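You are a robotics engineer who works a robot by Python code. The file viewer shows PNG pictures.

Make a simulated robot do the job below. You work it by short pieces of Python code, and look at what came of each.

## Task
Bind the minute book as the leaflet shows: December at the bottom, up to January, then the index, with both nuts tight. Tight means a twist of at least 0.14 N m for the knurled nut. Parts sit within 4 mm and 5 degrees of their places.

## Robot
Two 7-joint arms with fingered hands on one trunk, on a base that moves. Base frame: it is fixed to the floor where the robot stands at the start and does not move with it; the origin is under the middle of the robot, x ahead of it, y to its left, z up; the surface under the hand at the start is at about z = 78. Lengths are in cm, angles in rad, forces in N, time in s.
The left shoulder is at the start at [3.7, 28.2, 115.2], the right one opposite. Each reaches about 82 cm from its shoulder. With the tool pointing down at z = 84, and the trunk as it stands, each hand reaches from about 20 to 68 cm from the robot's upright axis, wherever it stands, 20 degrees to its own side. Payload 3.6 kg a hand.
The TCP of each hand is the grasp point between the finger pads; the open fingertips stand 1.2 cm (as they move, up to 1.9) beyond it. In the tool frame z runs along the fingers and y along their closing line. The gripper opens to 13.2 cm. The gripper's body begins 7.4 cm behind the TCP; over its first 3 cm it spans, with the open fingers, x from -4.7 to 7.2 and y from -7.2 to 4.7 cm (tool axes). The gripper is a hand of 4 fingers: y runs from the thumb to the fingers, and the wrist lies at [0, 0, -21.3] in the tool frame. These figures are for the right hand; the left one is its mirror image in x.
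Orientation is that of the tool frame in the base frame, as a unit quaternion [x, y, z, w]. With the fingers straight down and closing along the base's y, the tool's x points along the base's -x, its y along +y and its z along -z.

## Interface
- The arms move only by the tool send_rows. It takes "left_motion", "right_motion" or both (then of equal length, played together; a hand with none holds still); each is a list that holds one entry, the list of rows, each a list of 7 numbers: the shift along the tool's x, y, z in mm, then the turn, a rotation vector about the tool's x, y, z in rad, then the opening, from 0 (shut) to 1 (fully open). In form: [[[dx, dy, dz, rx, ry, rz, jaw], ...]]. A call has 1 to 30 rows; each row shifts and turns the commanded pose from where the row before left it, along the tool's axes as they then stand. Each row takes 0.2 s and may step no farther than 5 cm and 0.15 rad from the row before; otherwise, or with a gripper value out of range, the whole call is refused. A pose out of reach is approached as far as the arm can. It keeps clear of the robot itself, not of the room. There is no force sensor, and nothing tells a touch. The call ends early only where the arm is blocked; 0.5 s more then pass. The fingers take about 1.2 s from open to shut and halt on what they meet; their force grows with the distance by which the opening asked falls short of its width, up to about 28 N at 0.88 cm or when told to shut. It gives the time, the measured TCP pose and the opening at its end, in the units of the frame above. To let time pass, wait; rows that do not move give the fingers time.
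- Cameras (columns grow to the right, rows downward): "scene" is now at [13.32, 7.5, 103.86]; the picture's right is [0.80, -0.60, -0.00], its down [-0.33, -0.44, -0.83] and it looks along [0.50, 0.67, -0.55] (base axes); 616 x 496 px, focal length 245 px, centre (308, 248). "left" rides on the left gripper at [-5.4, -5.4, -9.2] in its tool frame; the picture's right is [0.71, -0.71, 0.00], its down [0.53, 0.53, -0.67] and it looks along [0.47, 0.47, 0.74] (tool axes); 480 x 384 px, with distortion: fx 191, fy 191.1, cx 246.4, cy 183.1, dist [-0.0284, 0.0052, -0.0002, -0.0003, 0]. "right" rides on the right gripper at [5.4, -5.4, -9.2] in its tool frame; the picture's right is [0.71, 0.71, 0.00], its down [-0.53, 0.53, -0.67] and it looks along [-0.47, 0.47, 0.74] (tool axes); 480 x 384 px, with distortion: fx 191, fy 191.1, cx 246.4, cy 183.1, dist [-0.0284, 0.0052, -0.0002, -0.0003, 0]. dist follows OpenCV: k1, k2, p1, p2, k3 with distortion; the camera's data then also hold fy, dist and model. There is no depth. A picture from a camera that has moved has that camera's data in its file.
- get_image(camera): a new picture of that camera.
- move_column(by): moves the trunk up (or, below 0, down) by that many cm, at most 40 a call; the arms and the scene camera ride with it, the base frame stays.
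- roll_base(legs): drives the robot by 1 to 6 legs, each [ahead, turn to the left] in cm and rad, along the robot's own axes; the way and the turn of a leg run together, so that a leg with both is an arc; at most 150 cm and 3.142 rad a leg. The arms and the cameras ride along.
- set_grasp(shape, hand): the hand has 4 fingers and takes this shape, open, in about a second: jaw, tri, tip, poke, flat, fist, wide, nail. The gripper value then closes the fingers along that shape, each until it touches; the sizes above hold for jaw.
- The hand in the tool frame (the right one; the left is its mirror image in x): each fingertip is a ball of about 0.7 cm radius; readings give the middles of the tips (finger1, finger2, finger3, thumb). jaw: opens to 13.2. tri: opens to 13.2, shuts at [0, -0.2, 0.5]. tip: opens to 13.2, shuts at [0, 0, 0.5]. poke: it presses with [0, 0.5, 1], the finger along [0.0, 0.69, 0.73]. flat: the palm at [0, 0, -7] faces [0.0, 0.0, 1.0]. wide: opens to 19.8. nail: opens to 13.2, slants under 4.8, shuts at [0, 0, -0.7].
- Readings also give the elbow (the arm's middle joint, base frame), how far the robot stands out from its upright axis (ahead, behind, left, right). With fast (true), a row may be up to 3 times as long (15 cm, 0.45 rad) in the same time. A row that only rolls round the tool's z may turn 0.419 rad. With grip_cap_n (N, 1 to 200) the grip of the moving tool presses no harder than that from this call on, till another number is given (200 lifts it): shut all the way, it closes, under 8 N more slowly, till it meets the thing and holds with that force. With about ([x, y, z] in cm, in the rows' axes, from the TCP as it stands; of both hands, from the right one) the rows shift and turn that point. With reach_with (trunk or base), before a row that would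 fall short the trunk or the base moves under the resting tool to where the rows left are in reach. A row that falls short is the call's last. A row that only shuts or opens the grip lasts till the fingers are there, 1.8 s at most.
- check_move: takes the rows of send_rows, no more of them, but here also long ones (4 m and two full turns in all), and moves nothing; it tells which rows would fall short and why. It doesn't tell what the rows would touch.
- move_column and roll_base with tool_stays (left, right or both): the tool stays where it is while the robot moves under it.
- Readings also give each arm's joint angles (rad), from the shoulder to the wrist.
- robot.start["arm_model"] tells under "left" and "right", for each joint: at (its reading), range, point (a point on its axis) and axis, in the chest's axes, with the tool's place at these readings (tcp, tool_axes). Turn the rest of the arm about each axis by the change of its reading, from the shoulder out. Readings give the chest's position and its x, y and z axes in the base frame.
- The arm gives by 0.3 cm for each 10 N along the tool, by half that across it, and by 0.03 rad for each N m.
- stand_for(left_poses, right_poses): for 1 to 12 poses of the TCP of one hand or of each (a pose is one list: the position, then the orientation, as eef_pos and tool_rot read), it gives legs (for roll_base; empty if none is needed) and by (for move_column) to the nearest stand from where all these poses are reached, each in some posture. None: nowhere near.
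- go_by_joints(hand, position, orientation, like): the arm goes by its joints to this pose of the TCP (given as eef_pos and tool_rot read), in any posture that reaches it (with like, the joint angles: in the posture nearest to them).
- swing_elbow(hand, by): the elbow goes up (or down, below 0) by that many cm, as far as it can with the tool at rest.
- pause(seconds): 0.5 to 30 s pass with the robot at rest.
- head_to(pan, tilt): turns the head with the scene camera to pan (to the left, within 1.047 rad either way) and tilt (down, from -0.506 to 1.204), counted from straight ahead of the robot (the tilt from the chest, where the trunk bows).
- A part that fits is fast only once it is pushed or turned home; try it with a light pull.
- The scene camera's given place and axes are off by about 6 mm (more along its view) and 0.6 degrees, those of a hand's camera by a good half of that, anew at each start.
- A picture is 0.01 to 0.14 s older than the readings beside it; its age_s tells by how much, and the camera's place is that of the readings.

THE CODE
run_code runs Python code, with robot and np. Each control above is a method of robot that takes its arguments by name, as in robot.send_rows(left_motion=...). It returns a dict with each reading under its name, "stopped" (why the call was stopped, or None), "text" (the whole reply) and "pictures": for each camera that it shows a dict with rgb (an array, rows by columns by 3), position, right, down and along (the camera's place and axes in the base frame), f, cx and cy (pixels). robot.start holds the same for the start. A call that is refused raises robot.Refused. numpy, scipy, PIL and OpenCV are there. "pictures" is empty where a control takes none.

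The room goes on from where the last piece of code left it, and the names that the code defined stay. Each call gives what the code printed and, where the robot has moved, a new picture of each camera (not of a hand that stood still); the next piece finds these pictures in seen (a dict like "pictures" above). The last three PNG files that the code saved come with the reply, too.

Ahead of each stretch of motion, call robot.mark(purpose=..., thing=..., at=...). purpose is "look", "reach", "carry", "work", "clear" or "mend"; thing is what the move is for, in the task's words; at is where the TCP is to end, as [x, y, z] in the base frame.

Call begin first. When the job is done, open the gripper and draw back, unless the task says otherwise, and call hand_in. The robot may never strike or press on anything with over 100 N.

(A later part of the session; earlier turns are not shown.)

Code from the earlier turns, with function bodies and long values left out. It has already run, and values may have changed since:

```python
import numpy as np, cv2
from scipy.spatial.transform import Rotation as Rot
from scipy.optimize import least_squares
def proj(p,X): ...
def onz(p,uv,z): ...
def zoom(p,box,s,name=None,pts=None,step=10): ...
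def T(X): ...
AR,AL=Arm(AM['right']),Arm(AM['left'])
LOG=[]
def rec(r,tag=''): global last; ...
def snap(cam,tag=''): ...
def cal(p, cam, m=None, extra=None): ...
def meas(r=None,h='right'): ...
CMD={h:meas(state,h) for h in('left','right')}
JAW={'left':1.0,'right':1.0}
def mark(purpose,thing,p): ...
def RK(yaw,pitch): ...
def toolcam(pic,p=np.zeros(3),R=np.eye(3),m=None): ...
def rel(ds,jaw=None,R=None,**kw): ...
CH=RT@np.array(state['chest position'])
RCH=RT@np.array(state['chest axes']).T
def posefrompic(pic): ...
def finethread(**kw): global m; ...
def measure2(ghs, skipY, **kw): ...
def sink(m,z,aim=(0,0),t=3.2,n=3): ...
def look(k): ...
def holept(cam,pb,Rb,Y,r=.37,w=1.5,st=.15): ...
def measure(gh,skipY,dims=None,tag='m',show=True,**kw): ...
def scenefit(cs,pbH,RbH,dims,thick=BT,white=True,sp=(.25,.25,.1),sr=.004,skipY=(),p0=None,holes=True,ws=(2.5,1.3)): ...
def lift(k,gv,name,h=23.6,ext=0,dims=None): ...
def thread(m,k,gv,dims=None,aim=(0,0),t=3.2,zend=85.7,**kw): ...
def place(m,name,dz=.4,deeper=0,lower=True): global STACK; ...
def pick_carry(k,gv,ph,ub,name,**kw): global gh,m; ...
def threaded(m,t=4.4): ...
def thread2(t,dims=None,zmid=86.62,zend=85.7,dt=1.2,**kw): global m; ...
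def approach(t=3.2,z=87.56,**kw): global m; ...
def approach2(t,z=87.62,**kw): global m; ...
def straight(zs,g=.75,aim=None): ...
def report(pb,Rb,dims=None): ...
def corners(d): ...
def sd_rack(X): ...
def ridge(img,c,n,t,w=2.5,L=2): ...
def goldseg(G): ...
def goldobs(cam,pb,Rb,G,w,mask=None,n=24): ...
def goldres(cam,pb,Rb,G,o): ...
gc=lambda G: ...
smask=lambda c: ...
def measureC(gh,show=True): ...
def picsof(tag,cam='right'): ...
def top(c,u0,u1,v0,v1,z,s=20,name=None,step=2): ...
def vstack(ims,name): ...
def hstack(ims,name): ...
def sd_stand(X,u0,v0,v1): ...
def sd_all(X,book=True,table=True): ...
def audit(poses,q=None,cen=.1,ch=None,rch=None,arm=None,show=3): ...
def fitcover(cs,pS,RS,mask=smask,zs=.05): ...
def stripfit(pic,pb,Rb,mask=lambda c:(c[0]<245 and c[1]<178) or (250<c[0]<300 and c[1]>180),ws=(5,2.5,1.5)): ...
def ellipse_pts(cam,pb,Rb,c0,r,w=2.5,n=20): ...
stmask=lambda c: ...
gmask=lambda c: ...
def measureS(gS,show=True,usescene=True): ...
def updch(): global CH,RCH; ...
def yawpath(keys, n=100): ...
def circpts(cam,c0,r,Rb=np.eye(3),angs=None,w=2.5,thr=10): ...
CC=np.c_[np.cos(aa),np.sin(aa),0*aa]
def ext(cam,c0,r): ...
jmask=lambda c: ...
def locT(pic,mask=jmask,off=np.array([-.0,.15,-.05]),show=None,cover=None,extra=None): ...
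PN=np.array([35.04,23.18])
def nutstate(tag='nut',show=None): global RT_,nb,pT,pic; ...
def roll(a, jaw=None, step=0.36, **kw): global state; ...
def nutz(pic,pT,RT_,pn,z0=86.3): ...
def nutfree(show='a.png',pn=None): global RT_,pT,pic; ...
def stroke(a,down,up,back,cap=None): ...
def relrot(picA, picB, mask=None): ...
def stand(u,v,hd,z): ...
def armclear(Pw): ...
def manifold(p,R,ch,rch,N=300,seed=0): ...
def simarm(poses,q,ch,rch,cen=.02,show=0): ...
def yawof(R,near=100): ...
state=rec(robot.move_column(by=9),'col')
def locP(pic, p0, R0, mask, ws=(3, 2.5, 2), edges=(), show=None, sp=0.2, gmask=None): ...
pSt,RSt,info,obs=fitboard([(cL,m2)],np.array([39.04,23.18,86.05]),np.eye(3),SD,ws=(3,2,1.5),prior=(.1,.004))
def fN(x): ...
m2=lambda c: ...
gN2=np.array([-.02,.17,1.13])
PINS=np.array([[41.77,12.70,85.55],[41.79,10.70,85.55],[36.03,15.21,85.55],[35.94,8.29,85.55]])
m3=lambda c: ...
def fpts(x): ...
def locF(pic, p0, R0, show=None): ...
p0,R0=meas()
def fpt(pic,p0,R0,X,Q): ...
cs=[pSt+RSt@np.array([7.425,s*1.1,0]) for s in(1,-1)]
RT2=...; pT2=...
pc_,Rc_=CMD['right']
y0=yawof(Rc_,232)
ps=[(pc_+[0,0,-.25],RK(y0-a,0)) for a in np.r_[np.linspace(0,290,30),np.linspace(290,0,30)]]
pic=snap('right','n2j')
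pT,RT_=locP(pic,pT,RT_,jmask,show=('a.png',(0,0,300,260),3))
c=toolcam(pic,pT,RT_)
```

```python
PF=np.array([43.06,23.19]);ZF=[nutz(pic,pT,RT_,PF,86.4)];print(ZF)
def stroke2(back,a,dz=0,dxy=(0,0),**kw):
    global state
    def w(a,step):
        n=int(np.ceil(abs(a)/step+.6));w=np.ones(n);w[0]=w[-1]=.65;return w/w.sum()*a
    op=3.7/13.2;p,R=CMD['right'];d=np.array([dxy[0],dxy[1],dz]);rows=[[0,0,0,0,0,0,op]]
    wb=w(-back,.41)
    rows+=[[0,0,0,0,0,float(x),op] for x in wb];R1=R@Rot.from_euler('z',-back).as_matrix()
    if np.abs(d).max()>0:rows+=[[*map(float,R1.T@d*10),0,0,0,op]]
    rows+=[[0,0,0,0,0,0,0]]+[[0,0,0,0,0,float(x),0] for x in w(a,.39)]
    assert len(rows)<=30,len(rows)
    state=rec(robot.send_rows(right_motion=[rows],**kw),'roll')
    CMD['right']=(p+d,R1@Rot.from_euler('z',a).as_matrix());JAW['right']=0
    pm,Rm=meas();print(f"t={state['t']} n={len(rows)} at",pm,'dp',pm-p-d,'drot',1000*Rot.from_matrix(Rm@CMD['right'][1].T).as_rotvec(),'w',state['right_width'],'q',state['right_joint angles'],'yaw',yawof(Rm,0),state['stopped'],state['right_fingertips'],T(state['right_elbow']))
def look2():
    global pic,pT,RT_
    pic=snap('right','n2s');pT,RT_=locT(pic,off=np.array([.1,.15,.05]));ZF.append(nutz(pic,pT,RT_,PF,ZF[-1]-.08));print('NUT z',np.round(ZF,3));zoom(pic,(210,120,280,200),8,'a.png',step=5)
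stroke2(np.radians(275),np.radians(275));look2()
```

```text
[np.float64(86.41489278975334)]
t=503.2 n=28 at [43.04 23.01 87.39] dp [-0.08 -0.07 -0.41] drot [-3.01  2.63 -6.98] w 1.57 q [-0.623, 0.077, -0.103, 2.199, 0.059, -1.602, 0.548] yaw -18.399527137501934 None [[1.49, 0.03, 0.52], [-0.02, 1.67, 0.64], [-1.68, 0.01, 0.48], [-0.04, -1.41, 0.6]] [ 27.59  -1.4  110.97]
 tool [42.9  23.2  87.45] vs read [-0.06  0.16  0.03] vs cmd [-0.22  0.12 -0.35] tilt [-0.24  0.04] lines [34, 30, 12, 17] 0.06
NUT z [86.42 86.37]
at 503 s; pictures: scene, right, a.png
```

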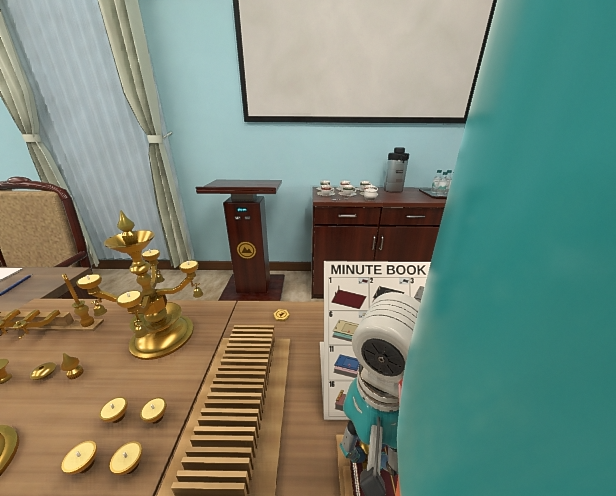

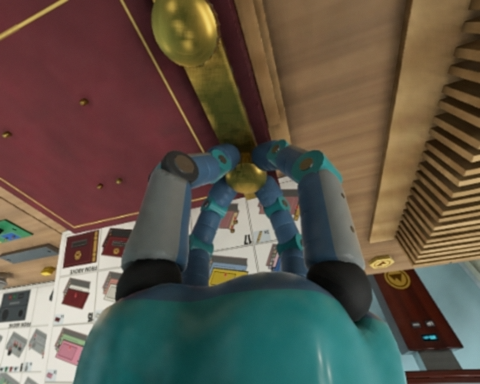

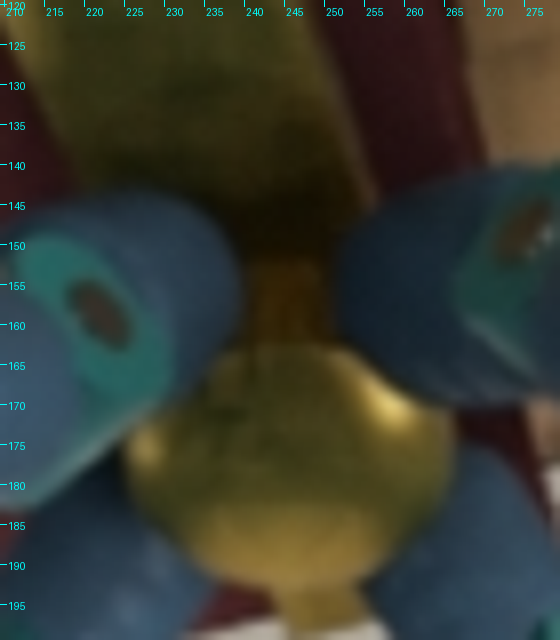

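```python
stroke2(np.radians(275),np.radians(275),dxy=(.08,0),dz=-.05);look2()
```

```text
t=511.3 n=29 at [42.99 22.97 87.33] dp [-0.21 -0.11 -0.42] drot [ 0.94  7.15 -5.12] w 1.93 q [-0.621, 0.082, -0.101, 2.196, 0.07, -1.593, 0.548] yaw -18.29314971963879 None [[1.49, 0.03, 0.52], [0.01, 1.58, 0.44], [-1.68, 0.01, 0.48], [-0.01, -1.52, 0.55]] [ 27.68  -1.24 110.97]
 tool [42.98 23.25 87.38] vs read [-0.03  0.18 -0.  ] vs cmd [-0.22  0.17 -0.37] tilt [-0.33  0.4 ] lines [34, 27, 9, 18] 0.06
NUT z [86.42 86.37 86.3 ]
at 511 s; pictures: scene, right, a.png
```

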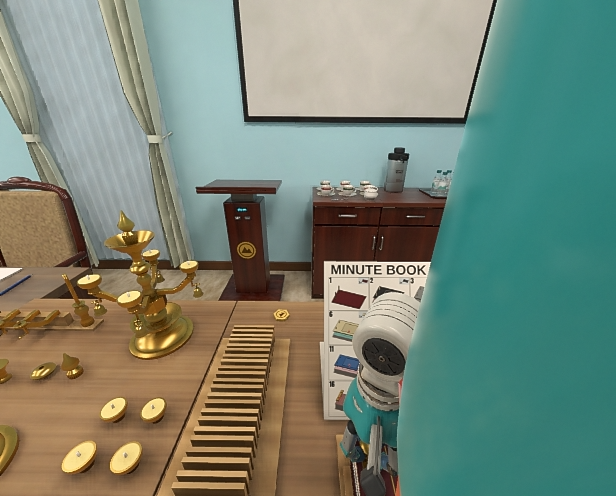

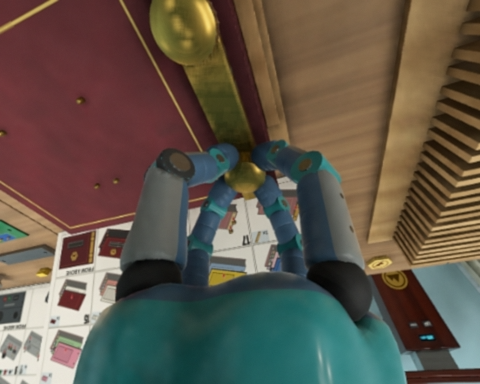

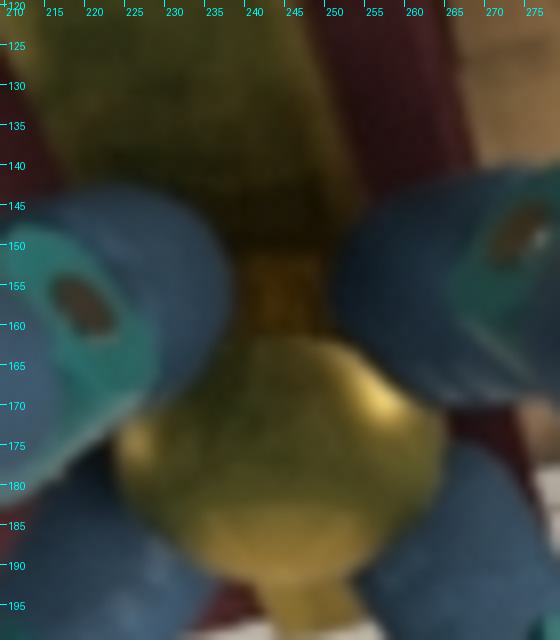

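```python
for k in range(3):
    stroke2(np.radians(275),np.radians(275),dz=-.06 if k<2 else 0,dxy=(0,-.05) if k==0 else (0,0));look2()
    lag=1000*Rot.from_matrix(meas()[1]@CMD['right'][1].T).as_rotvec()[2]
    if state['stopped'] or lag>5 or ZF[-1]>ZF[-2]-.02:break
```

```text
t=519.6 n=29 at [43.16 23.01 87.16] dp [-0.04 -0.02 -0.53] drot [ 1.13  4.33 -5.12] w 1.96 q [-0.623, 0.087, -0.105, 2.192, 0.07, -1.588, 0.553] yaw -18.293385477313308 None [[1.65, 0.01, 0.45], [0.01, 1.58, 0.44], [-1.56, -0.03, 0.43], [0.03, -1.58, 0.46]] [ 27.99  -1.47 111.35]
 tool [43.04 23.2  87.31] vs read [-0.02  0.12  0.04] vs cmd [-0.16  0.17 -0.38] tilt [-0.19  0.39] lines [34, 27, 8, 18] 0.07
NUT z [86.42 86.37 86.3  86.22]
t=528.1 n=29 at [43.06 23.02 87.24] dp [-0.14 -0.01 -0.39] drot [ 2.63  3.01 -4.37] w 2.07 q [-0.621, 0.098, -0.113, 2.189, 0.073, -1.583, 0.562] yaw -18.250734159634362 None [[1.65, 0.01, 0.45], [0.01, 1.58, 0.44], [-1.56, -0.03, 0.43], [0.03, -1.68, 0.4]] [ 27.88  -1.78 110.94]
 tool [43.01 23.18 87.25] vs read [ 0.04  0.15 -0.02] vs cmd [-0.19  0.15 -0.38] tilt [-0.17  0.36] lines [34, 27, 8, 18] 0.06
NUT z [86.42 86.37 86.3  86.22 86.16]
t=536.1 n=28 at [43.02 22.96 87.17] dp [-0.18 -0.07 -0.46] drot [-1.32 -1.51 -2.52] w 2.14 q [-0.621, 0.112, -0.124, 2.192, 0.072, -1.585, 0.579] yaw -18.144342506749894 None [[1.6, 0.01, 0.49], [-0.03, 1.74, 0.44], [-1.56, -0.03, 0.43], [-0.03, -1.51, 0.43]] [ 28.44  -1.77 111.11]
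 tool [42.99 23.18 87.19] vs read [ 0.03  0.15 -0.  ] vs cmd [-0.21  0.15 -0.44] tilt [0.05 0.18] lines [34, 27, 7, 18] 0.06
NUT z [86.42 86.37 86.3  86.22 86.16 86.06]
at 536 s; pictures: scene, a.png
```

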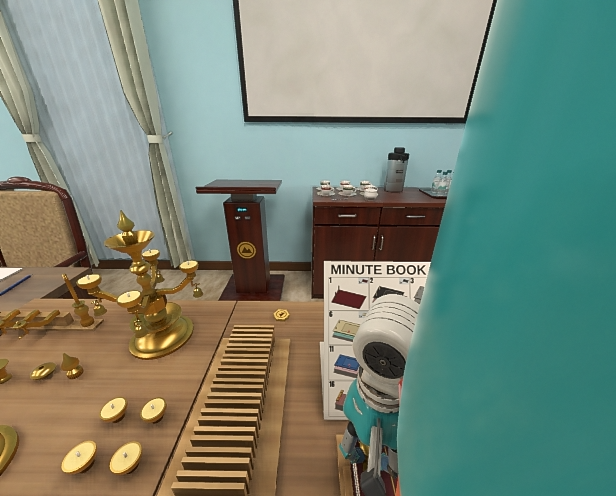

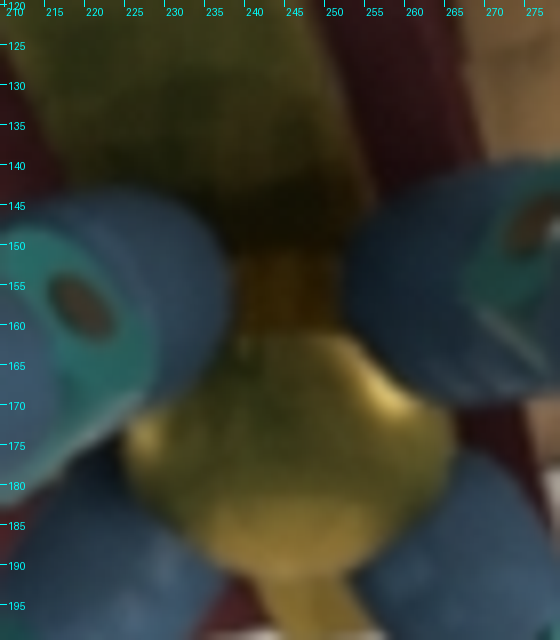

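```python
stroke2(np.radians(275),np.radians(275));look2()
```

```text
t=543.8 n=28 at [43.35 22.92 87.15] dp [ 0.15 -0.11 -0.48] drot [-5.45 -3.2  -2.52] w 1.92 q [-0.618, 0.115, -0.122, 2.19, 0.072, -1.587, 0.581] yaw -18.144869761991515 None [[1.77, 0.01, 0.47], [0.02, 1.54, 0.53], [-1.53, -0.04, 0.5], [0.02, -1.8, 0.55]] [ 28.3   -1.79 111.18]
 tool [43.29 23.1  87.24] vs read [0.04 0.13 0.04] vs cmd [ 0.09  0.07 -0.39] tilt [ 0.25 -0.01] lines [33, 26, 2, 18] 0.07
NUT z [86.42 86.37 86.3  86.22 86.16 86.06 86.01]
at 544 s; pictures: scene, right, a.png
```

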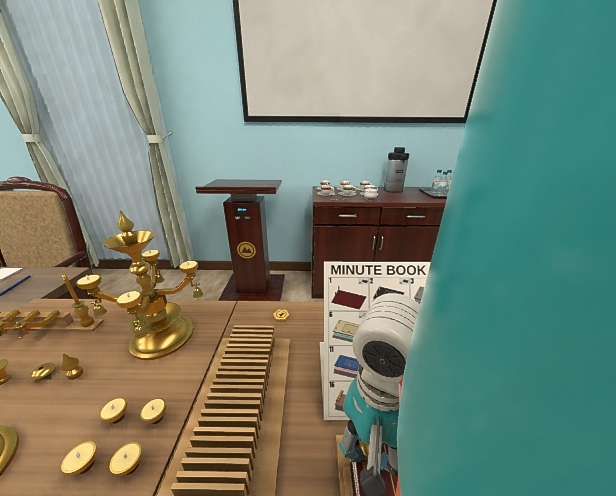

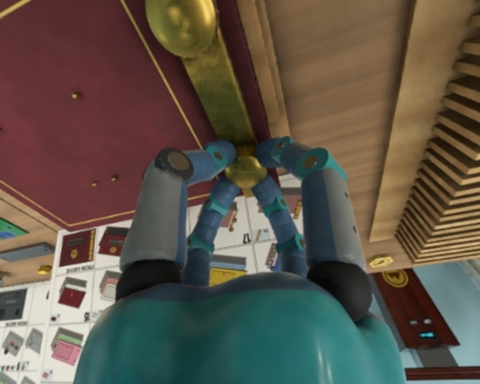

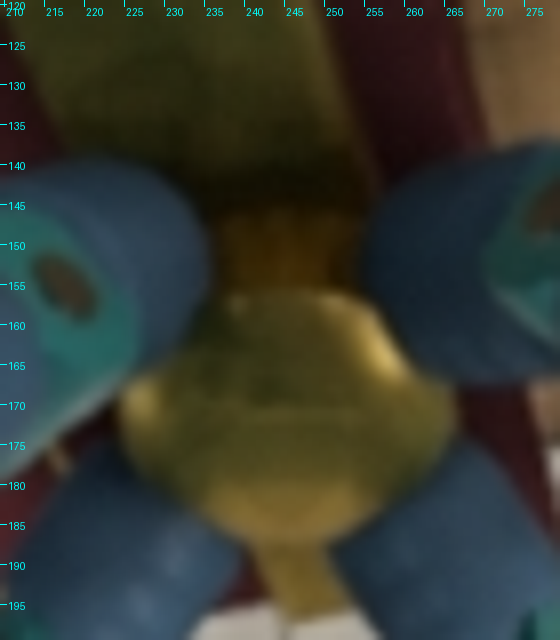

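```python
def lagz():return 1000*Rot.from_matrix(meas()[1]@CMD['right'][1].T).as_rotvec()[2]
stroke2(np.radians(275),np.radians(150),grip_cap_n=28);pe=snap('right','n2t');print(lagz());zoom(pe,(210,120,280,200),8,'a.png',step=5)
```

```text
t=550.9 n=23 at [42.27 21.79 87.03] dp [-0.93 -1.24 -0.6 ] drot [-15.86  13.13   8.05] w 1.91 q [-0.333, 0.864, -0.71, 2.213, 0.386, -1.374, -0.763] yaw 107.45589401303414 None [[0.23, -0.05, -0.27], [0.03, 0.9, 0.2], [-3.01, 0.0, 0.85], [-0.02, -0.81, 0.04]] [ 50.54  -4.29 117.03]
8.053575452622088
at 551 s; pictures: scene, right, a.png
```

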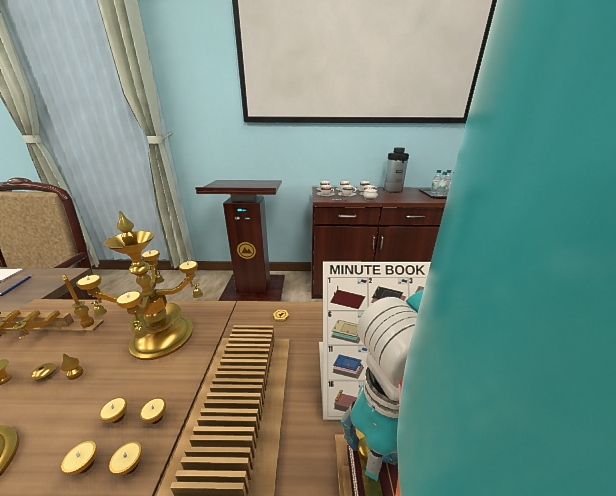

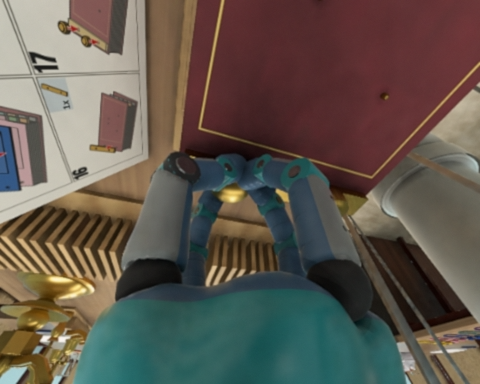

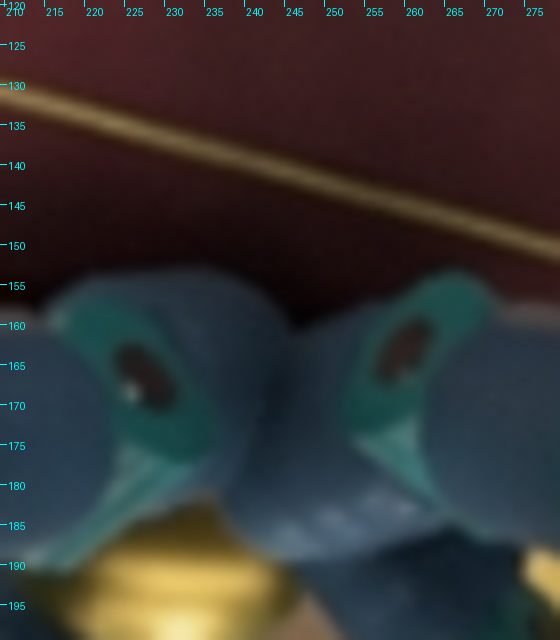

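```python
print(state['text'][:1500])
pic=pe;pT,RT_=locT(pic,off=np.array([0,.2,0]));c=toolcam(pic,pT,RT_)
zoom(pic,(120,60,400,300),3.5,'a.png',step=20,pts=np.vstack([proj(c,np.r_[PF,87.1]+1.3*CC[::6]),proj(c,np.r_[PN,87.1]+1.3*CC[::6]),proj(c,PINS)]))
```

```text
t: 550.9
left_eef_pos: [-34.1, 64.73, 130.36]
left_tool_rot: [-0.641, 0.768, 0.001, 0.001]
left_width: 13.2
left_shape: jaw
left_fingertips: [[-7.27, -0.01, 0.54], [-0.06, 7.27, 0.51], [7.34, 0.0, 0.5], [0.02, -7.35, 0.54]]
left_joint angles: [0.613, 1.639, -0.166, 2.169, -1.236, 1.848, -0.768]
left_elbow: [-54.99, 47.46, 142.86]
right_eef_pos: [32.66, 34.56, 87.03]
right_tool_rot: [-0.655, 0.756, -0.005, -0.009]
right_width: 1.91
right_shape: jaw
right_fingertips: [[0.23, -0.05, -0.27], [0.03, 0.9, 0.2], [-3.01, 0.0, 0.85], [-0.02, -0.81, 0.04]]
right_joint angles: [-0.333, 0.864, -0.71, 2.213, 0.386, -1.374, -0.763]
right_elbow: [49.11, 12.7, 117.03]
right joints allow a turn about the tool's z of: [2.793, -3.84]
trunk travel left (down, up): [-65.6, 2.0]
robot x, y, heading: [0.43, 27.33, 1.395]
stands out: [38.8, 26.1, 65.2, 58.2]
chest position: [0.5, 27.09, 137.91]
chest axes: [[0.1777, 0.9841, 0.0021], [-0.9841, 0.1777, 0.0003], [-0.0001, -0.0022, 1.0]]
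head pan, tilt: [-1.047, 0.45]
 tool [42.36 21.97 87.01] vs read [ 0.04  0.13 -0.04] vs cmd [-0.84 -1.06 -0.62] tilt [-0.72 -1.03] lines [6, 0, 27, 20] 0.05
at 551 s; pictures: a.png
```

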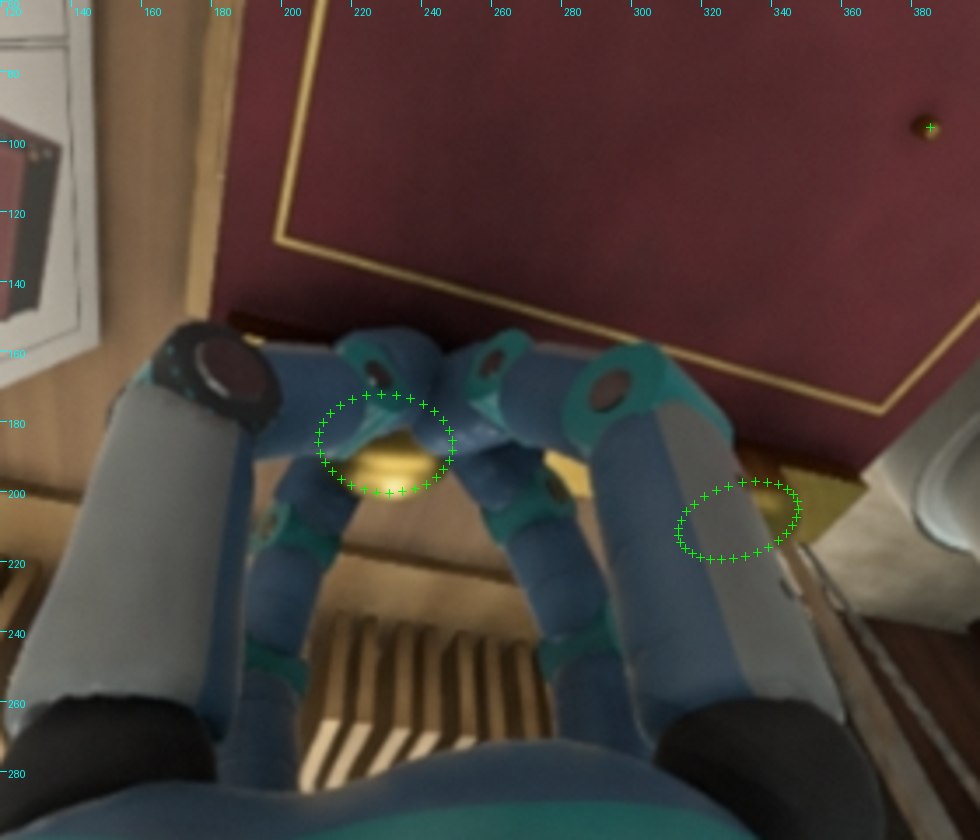

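```python
mark('mend','regrip knurled nut 2',[43.1,23.1,87.3])
rel([[0,0,0]],jaw=[4.4/13.2],grip_cap_n=12);print(state['right_fingertips'])
look2();c=toolcam(pic,pT,RT_)
zoom(pic,(120,60,400,300),3.5,'b.png',step=20,pts=np.vstack([proj(c,np.r_[PF,ZF[-1]+1.18]+1.32*CC[::6]),proj(c,np.r_[PN,85.92+1.18]+1.32*CC[::6]),proj(c,PINS)]))
```

```text
t=552.4 n=1 at [43.08 22.99 87.38] dp [-0.12 -0.04 -0.25] drot(mrad) [-3.73 -1.45 -1.92] w 4.5 q [-0.316, 0.859, -0.698, 2.215, 0.384, -1.384, -0.759] chest 137.96
[[2.99, -0.04, 0.52], [0.02, 2.99, 0.47], [-2.93, 0.09, 0.55], [-0.02, -2.78, 0.51]]
 tool [43.14 23.26 87.36] vs read [ 0.02  0.19 -0.04] vs cmd [-0.06  0.23 -0.27] tilt [ 0.14 -0.22] lines [27, 0, 20, 16] 0.06
NUT z [86.42 86.37 86.3  86.22 86.16 86.06 86.01 86.02]
at 552 s; pictures: scene, right, left, a.png, b.png
```

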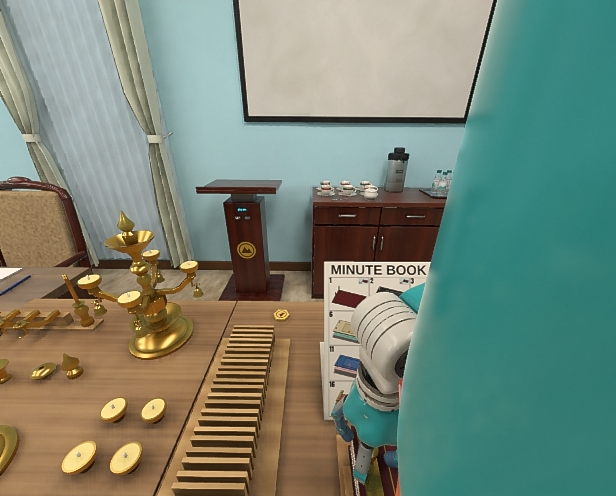

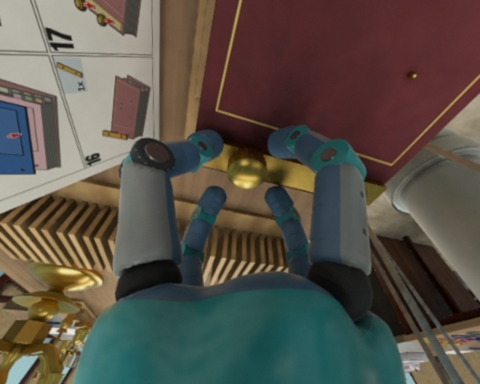

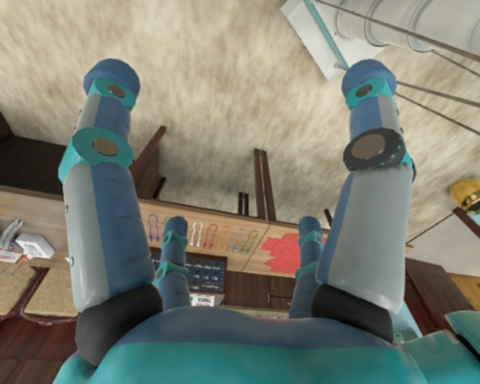

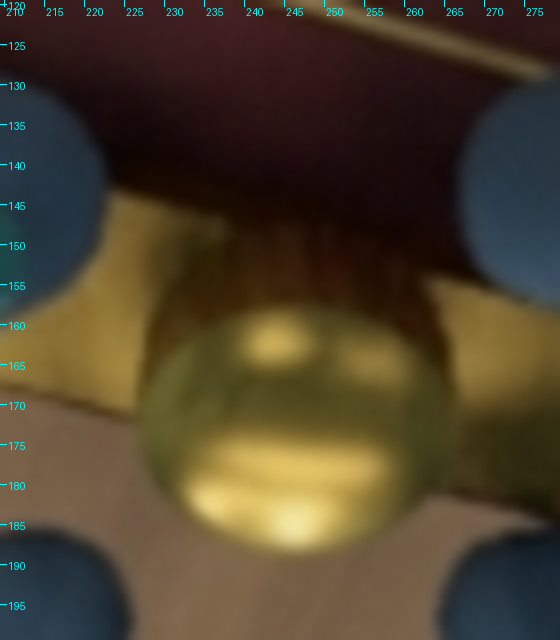

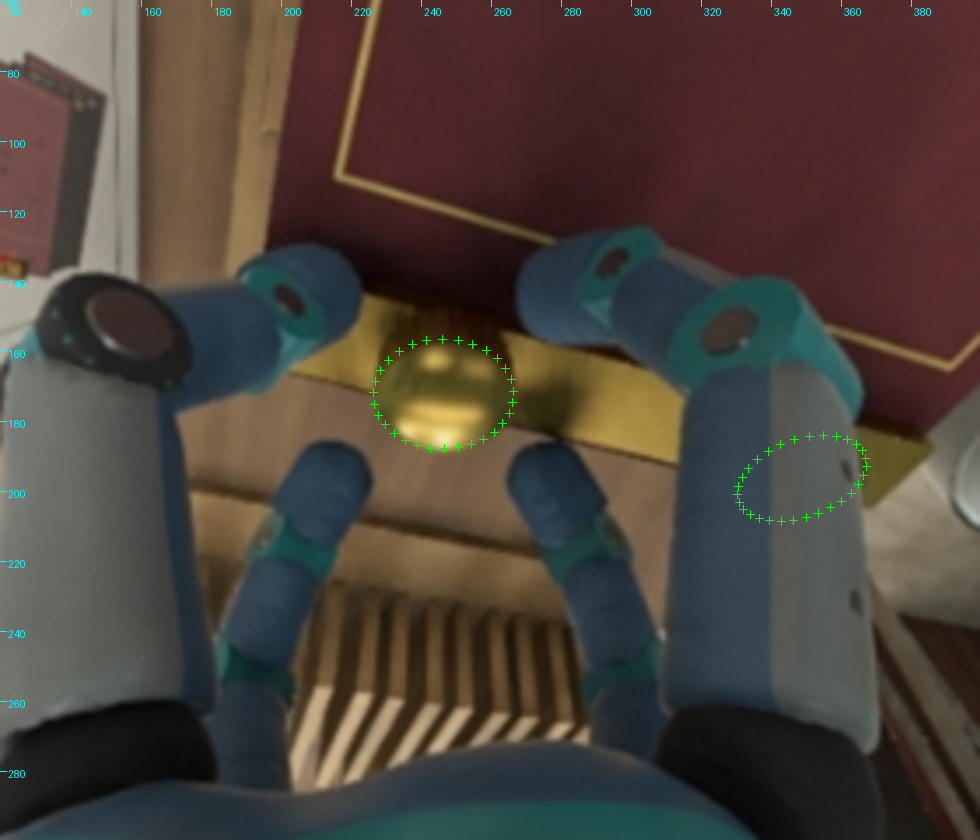

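```python
mark('work','tighten knurled nut 2',[43.1,23.0,87.25])
rel([[-.05,-.06,-.1],[-.05,-.06,-.1]],jaw=[3.6/13.2,0],grip_cap_n=14);print(state['right_fingertips'])
pa_=snap('right','n2t');roll(.7,step=.3);print(state['right_fingertips']);pe=snap('right','n2t')
hstack([zoom(pa_,(210,120,280,200),8,step=5),zoom(pe,(210,120,280,200),8,step=5)],'a.png')
```

```text
t=554.8 n=2 at [43.06 22.96 87.14] dp [-0.09 -0.01 -0.39] drot(mrad) [-4.45  0.41 -1.92] w 2.09 q [-0.316, 0.855, -0.702, 2.21, 0.382, -1.381, -0.761] chest 137.82
[[1.57, 0.02, 0.47], [-0.01, 1.74, 0.55], [-1.67, 0.05, 0.47], [0.06, -1.61, 0.54]]
t=555.9 n=3 at [42.88 22.84 87.28] dp [-0.27 -0.13 -0.25] drot [-2.09  3.96  4.04] w 2.08 q [-0.459, 0.668, -0.497, 2.208, 0.325, -1.461, -0.3] None
[[1.44, -0.01, 0.35], [0.05, 1.79, 0.51], [-1.78, 0.0, 0.47], [-0.04, -1.48, 0.41]]
at 556 s; pictures: scene, right, a.png
```

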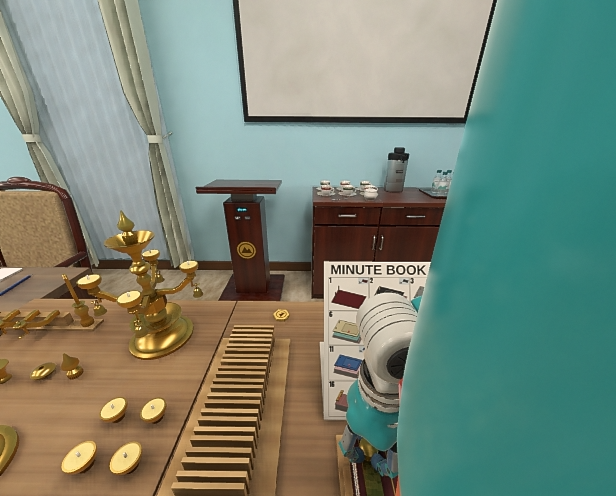

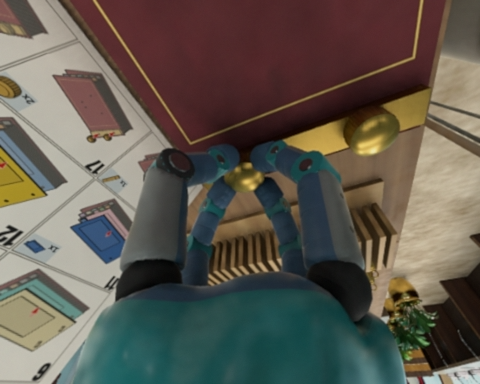

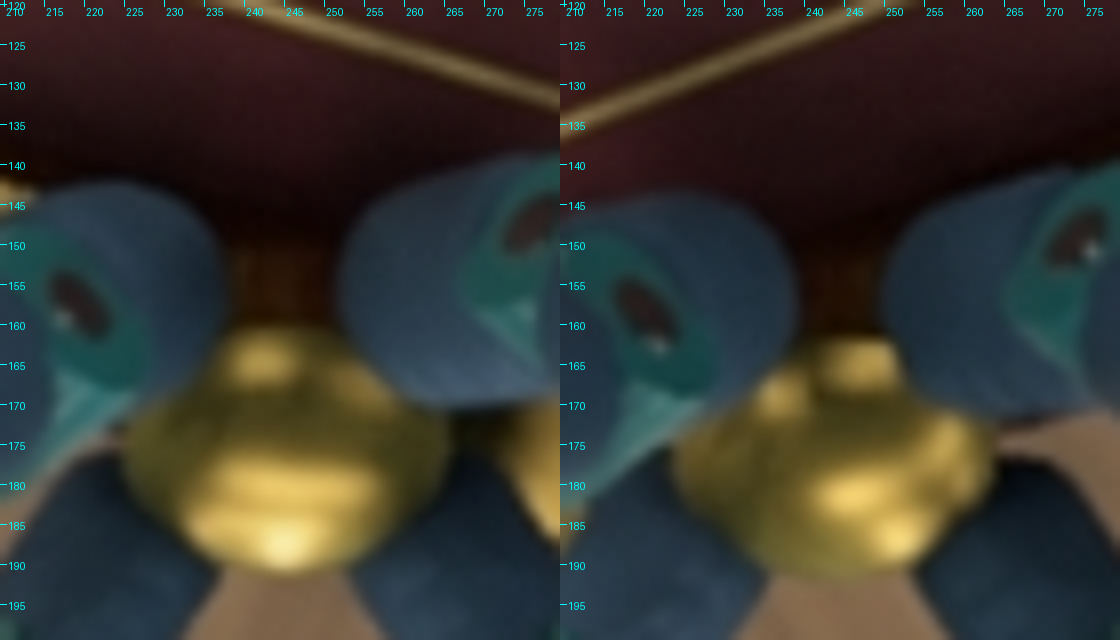

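```python
rel([[0,0,0]],jaw=[0],grip_cap_n=26);print(state['right_fingertips'])
roll(.3,step=.2);print(state['right_fingertips']);pe=snap('right','n2t');sA=state
rel([[0,0,0]],jaw=[4.2/13.2],grip_cap_n=12);pf=snap('right','n2u');print(state['right_fingertips'])
print(relrot(pe,pf));print('joints',np.array(state['right_joint angles'])-sA['right_joint angles'])
pic=pf;pT,RT_=locT(pic,off=np.array([.05,.15,0]));c=toolcam(pic,pT,RT_)
print('nut2',nutz(pic,pT,RT_,PF,85.98),'nut1',nutz(pic,pT,RT_,PN,85.95))
zoom(pic,(190,40,440,220),4.5,'b.png',step=20,pts=np.vstack([proj(c,np.r_[PF,85.94+1.18]+1.32*CC[::6]),proj(c,np.r_[PN,85.94+1.18]+1.32*CC[::6])]))
```

```text
t=556.6 n=1 at [42.72 22.76 87.05] dp [-0.43 -0.21 -0.48] drot(mrad) [-2.09  3.96  4.04] w 2.12 q [-0.459, 0.667, -0.497, 2.206, 0.325, -1.459, -0.3] chest 137.84
[[1.27, 0.01, 0.32], [0.03, 1.66, 0.51], [-1.78, 0.0, 0.47], [-0.03, -1.47, 0.35]]
t=557.7 n=3 at [42.99 22.98 87.2 ] dp [-0.16  0.01 -0.33] drot [0.76 5.95 9.49] w 2.13 q [-0.501, 0.574, -0.419, 2.197, 0.29, -1.489, -0.113] None
[[1.43, 0.0, 0.3], [-0.05, 1.66, 0.39], [-1.58, 0.03, 0.48], [0.04, -1.46, 0.4]]
t=559.6 n=1 at [43.03 22.97 87.28] dp [-0.12 -0.   -0.25] drot(mrad) [-3.71  2.49  1.24] w 4.18 q [-0.503, 0.572, -0.415, 2.203, 0.288, -1.497, -0.105] chest 137.85
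[[2.81, 0.0, 0.5], [0.03, 2.71, 0.47], [-2.84, 0.01, 0.47], [0.06, -2.77, 0.6]]
(array([0.05, 0.03, 0.2 ]), array([-0.6, -3.1, -9.6]), 124, np.float64(0.97))
joints [-0.   -0.    0.    0.01 -0.   -0.01  0.01]
 tool [43.03 23.17 87.32] vs read [0.04 0.19 0.  ] vs cmd [-0.12  0.2  -0.21] tilt [-0.08 -0.06] lines [49, 0, 0, 32] 0.03
nut2 85.98865651279957 nut1 86.05944381516804
at 560 s; pictures: scene, right, b.png
```

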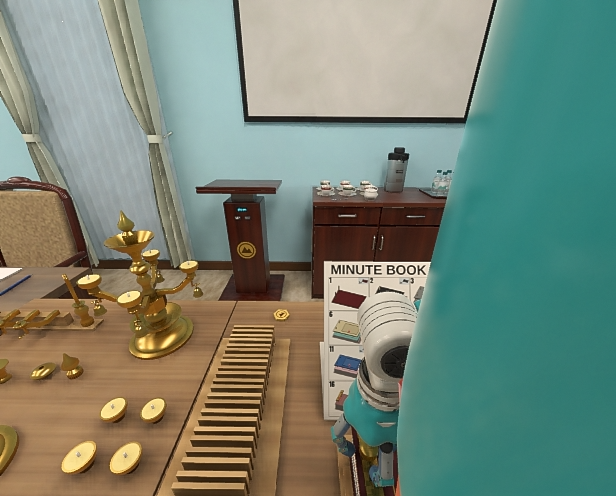

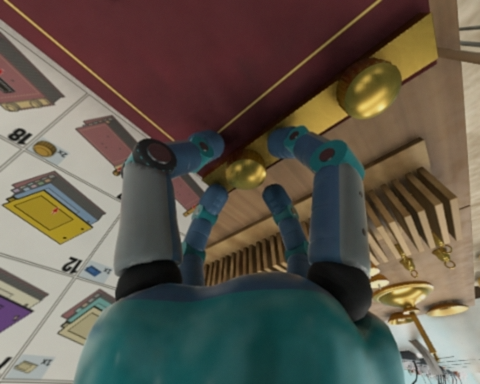

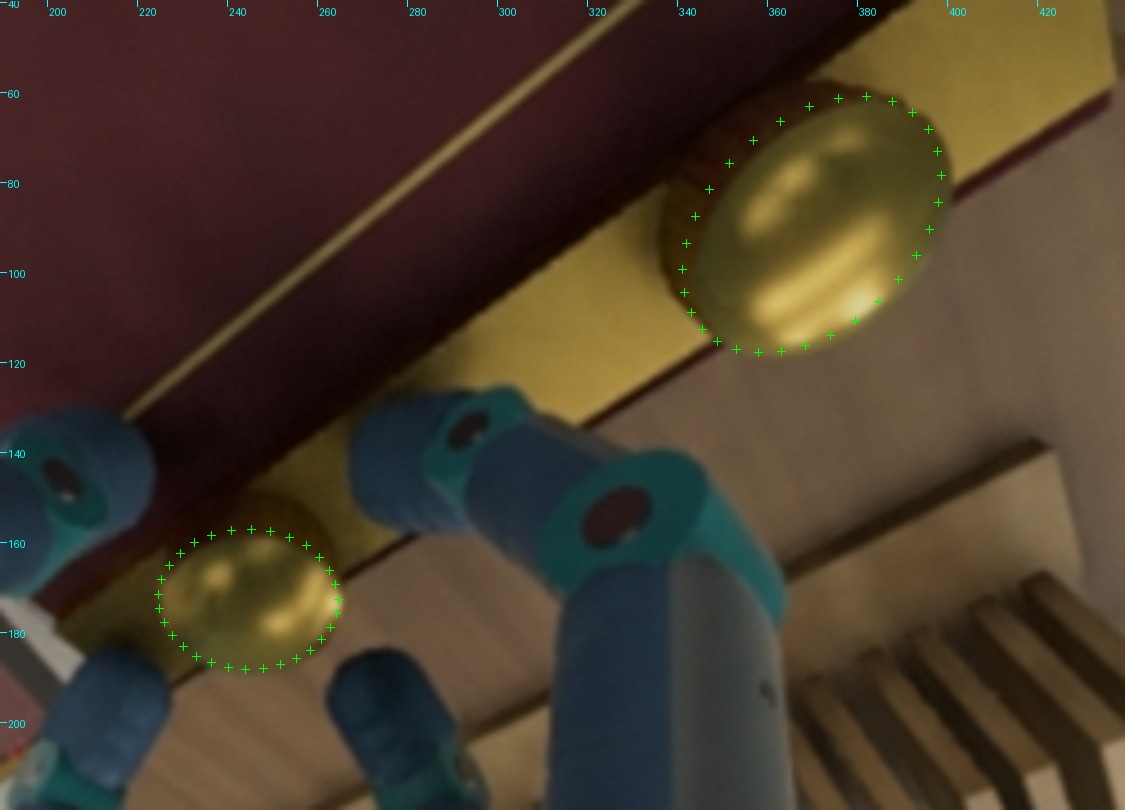

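```python
for i,(tag,r) in enumerate(LOG):
    if r.get('right_shape')=='nail':print(i,tag,r.get('t'),r.get('right_width'),np.round(T(r['right_eef_pos']),2),r['right_fingertips'])
cs=[cal(LOG[i][1]['pictures']['right'],'right') for i in (492,494,497,499)]
hstack([top(c,72,89,0,19,78.25+.6,s=26) for c in cs[:2]],'a.png');hstack([top(c,72,89,0,19,78.25+.6,s=26) for c in cs[2:]],'b.png')
for c in cs:print(c['position'],proj(c,[80.6,9.6,78.8]))
```

```text
372 grasp 358.0 12.72 [48.03 33.24 90.15] [[9.29, 0.0, -0.67], [0.0, 7.14, 0.64], [-9.38, 0.07, -0.78], [-0.01, -7.27, 0.44]]
374 rows 360.1 3.36 [48.13 33.24 82.33] [[9.33, 0.03, -0.53], [0.03, 2.24, -0.71], [-9.53, 0.04, -0.83], [-0.03, -2.6, -0.63]]
376 rows 361.6 3.25 [48.03 33.28 78.42] [[9.39, 0.03, -0.82], [0.03, 2.24, -0.71], [-9.02, 0.03, -0.43], [-0.05, -2.25, -0.65]]
378 rows 363.3 1.88 [48.07 33.3  78.38] [[8.8, 0.03, -0.33], [-0.04, 1.46, -0.66], [-9.02, 0.03, -0.43], [-0.04, -1.57, -0.78]]
379 rows 364.4 1.59 [47.89 33.12 80.52] [[8.1, 0.04, 0.14], [-0.04, 1.46, -0.66], [-8.17, 0.07, 0.15], [-0.08, -1.61, -0.71]]
381 rows 367.2 1.54 [39.   23.09 89.46] [[8.1, 0.04, 0.14], [-0.03, 1.38, -0.57], [-8.17, 0.07, 0.15], [-0.08, -1.61, -0.71]]
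388 rows 368.4 1.54 [39.11 23.16 87.4 ] [[8.1, 0.04, 0.14], [-0.03, 1.38, -0.57], [-8.17, 0.07, 0.15], [-0.08, -1.61, -0.71]]
393 rows 369.4 1.58 [38.97 23.33 86.53] [[8.1, 0.04, 0.14], [0.04, 1.41, -0.72], [-8.17, 0.07, 0.15], [-0.08, -1.61, -0.71]]
397 rows 370.4 1.83 [38.9  23.18 86.3 ] [[8.1, 0.04, 0.14], [0.04, 1.41, -0.72], [-8.17, 0.07, 0.15], [-0.08, -1.61, -0.71]]
400 rows 371.0 1.66 [39.12 23.1  86.28] [[8.1, 0.04, 0.14], [0.04, 1.41, -0.72], [-8.17, 0.07, 0.15], [-0.08, -1.61, -0.71]]
403 rows 371.8 1.65 [39.13 23.15 86.17] [[8.1, 0.04, 0.14], [0.04, 1.41, -0.72], [-8.17, 0.07, 0.15], [-0.04, -1.63, -0.6]]
406 rows 373.9 3.55 [38.92 23.33 85.7 ] [[9.42, -0.04, -0.65], [0.01, 2.45, -0.7], [-9.38, 0.04, -0.64], [-0.01, -2.36, -0.61]]
407 rows 375.1 3.86 [38.94 21.92 90.69] [[8.9, 0.01, -0.38], [-0.05, 2.59, -0.72], [-9.38, 0.04, -0.64], [-0.04, -2.55, -0.7]]
[ 76.56  -8.51 100.5 ] [309.55 164.86]
[76.06 -9.28 92.34] [327.13 214.86]
[75.54 -8.56 91.51] [201.06 227.12]
[75.73 -8.62 89.23] [199.59 245.59]
at 560 s; pictures: a.png, b.png
```

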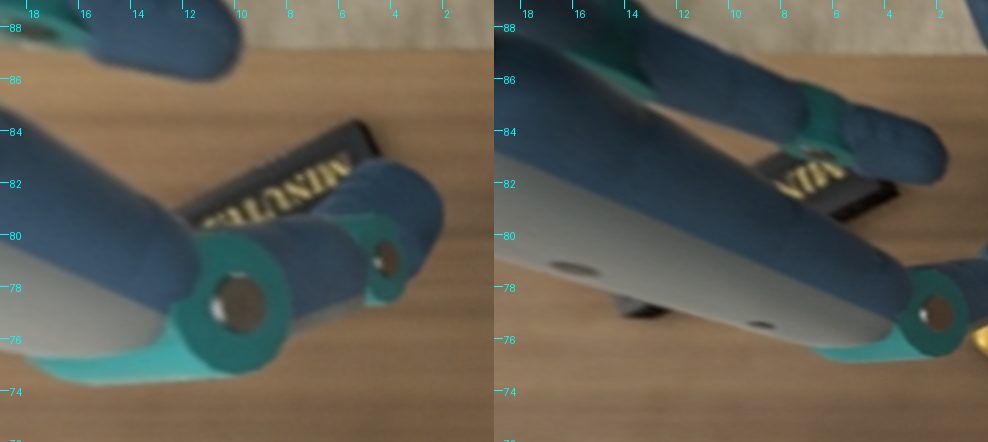

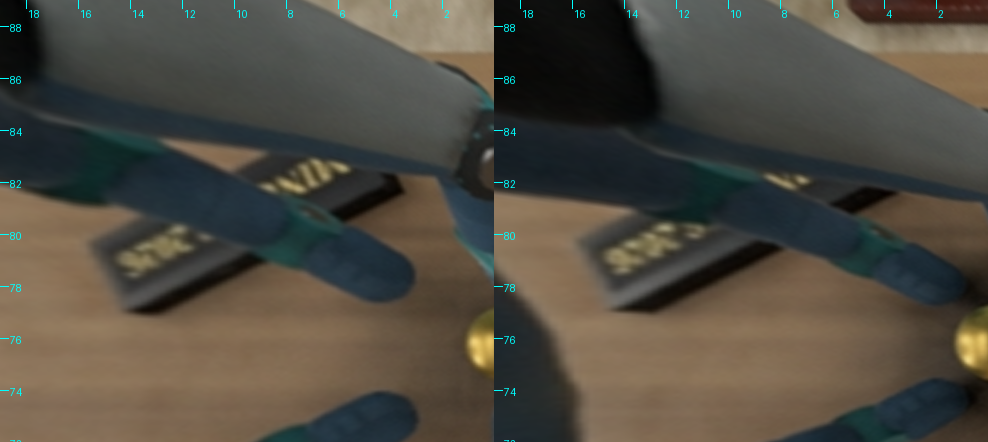

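```python
hstack([zoom(cs[0],(285,125,345,185),9,step=10),zoom(cs[1],(290,180,350,240),9,step=10)],'a.png')
hstack([zoom(cs[2],(165,195,245,260),9,step=10),zoom(cs[3],(165,215,245,280),9,step=10)],'b.png')
# leaflet steps 18-19
cl=cal(LOG[504][1]['pictures']['right'],'right');zoom(cl,(350,110,460,260),6,'c.png',step=0)
```

```text
at 560 s; pictures: a.png, b.png, c.png
```

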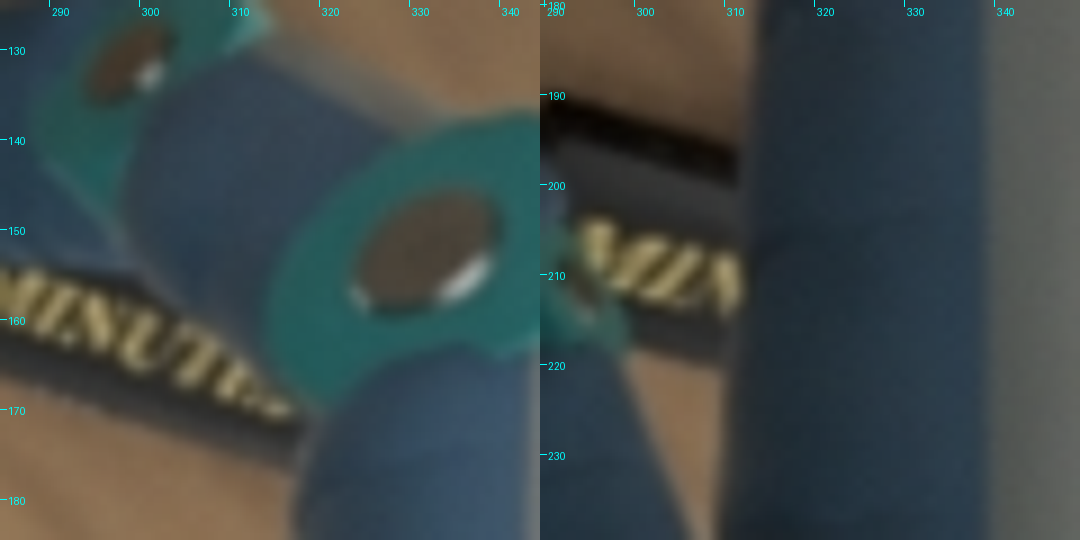

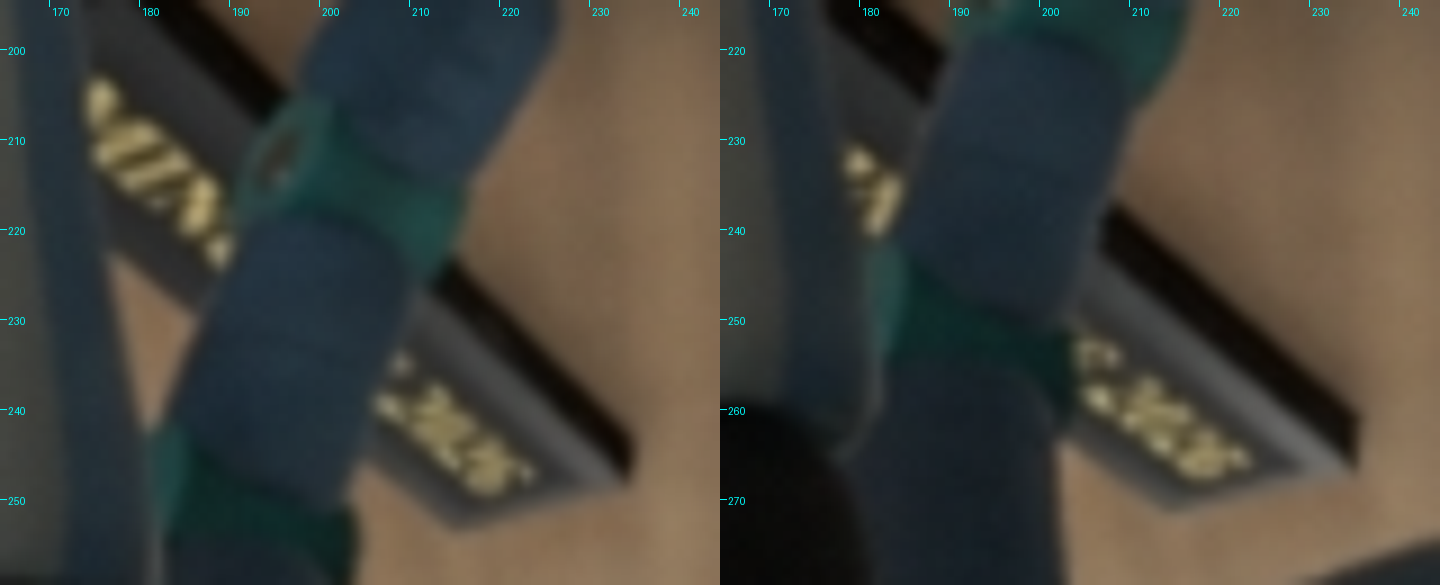

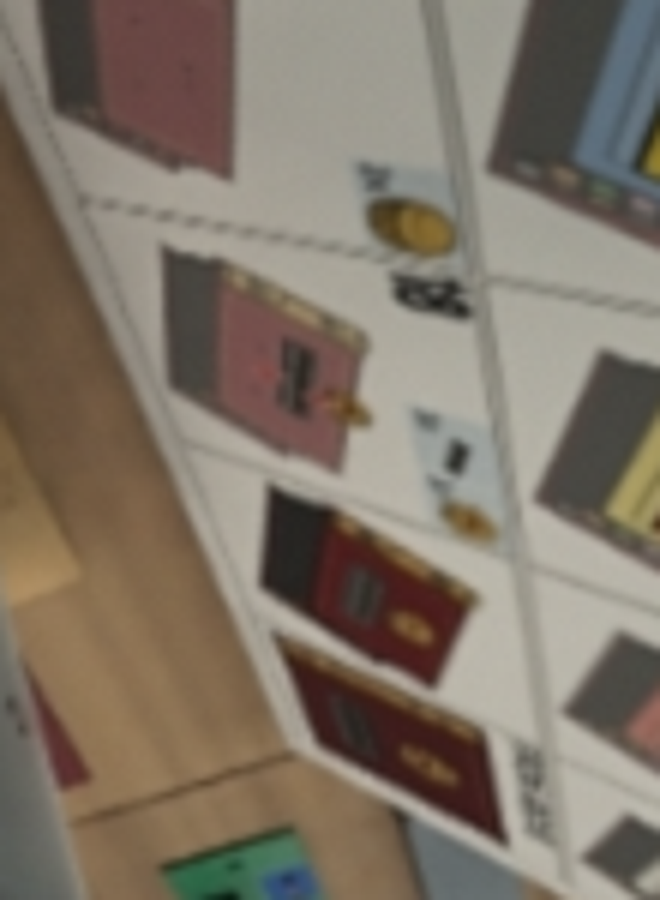

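```python
for c,b,t,far in((cs[3],(235.3,260.3),(235.3,267),(214.5,272)),(cs[2],(234.7,243),(234.5,248.3),(215,253.6))):
    Xb=onz(c,np.array(b),78.25);h=least_squares(lambda x:proj(c,Xb+[0,0,x[0]])-t,[.7]).x[0];print(Xb,h,onz(c,np.array(far),78.25+h+.05))
hstack([top(c,75,86,2,18,78.25+.75,s=36,step=1) for c in (cs[0],cs[2],cs[3])],'a.png')
# close leaflet views
L_=[]
for i,(tag,r) in enumerate(LOG):
    for k,p in r.get('pictures',{}).items():
        if k=='right':
            c=cal(p,'right');X=np.array([63.5,-9,82.]);q=proj(c,X);d=np.linalg.norm(c['position']-X)
            if 20<q[0]<460 and 20<q[1]<270 and c['position'][0]<58 and not jmask(q):L_.append((round(d,1),i,tag,q.round(0),c['position'].round(0)))
for a in sorted(L_,key=lambda a:a[0])[:8]:print(a)
```

```text
[77.04 13.99 78.25] 0.8296134658674033 [79.63 15.3  79.13]
[76.97 13.88 78.25] 0.7534744622808345 [79.58 15.18 79.05]
(np.float64(71.3), 84, 'lift', array([45., 76.]), array([ 52.,  40., 133.]))
(np.float64(71.7), 261, 'hov', array([ 22., 204.]), array([ 29.,  46., 112.]))
(np.float64(72.7), 169, 'lift', array([40., 48.]), array([ 58.,  40., 136.]))
(np.float64(74.5), 185, 'hov', array([ 35., 218.]), array([ 24.,  46., 112.]))
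(np.float64(75.7), 23, 'lift8', array([ 40., 102.]), array([ 47.,  44., 133.]))
(np.float64(75.7), 45, 'hov', array([ 20., 212.]), array([ 26.,  49., 112.]))
(np.float64(77.6), 137, 'lift', array([ 48., 112.]), array([ 44.,  46., 133.]))
(np.float64(77.6), 207, 'lift', array([26., 90.]), array([ 49.,  47., 133.]))
at 560 s; pictures: a.png
```

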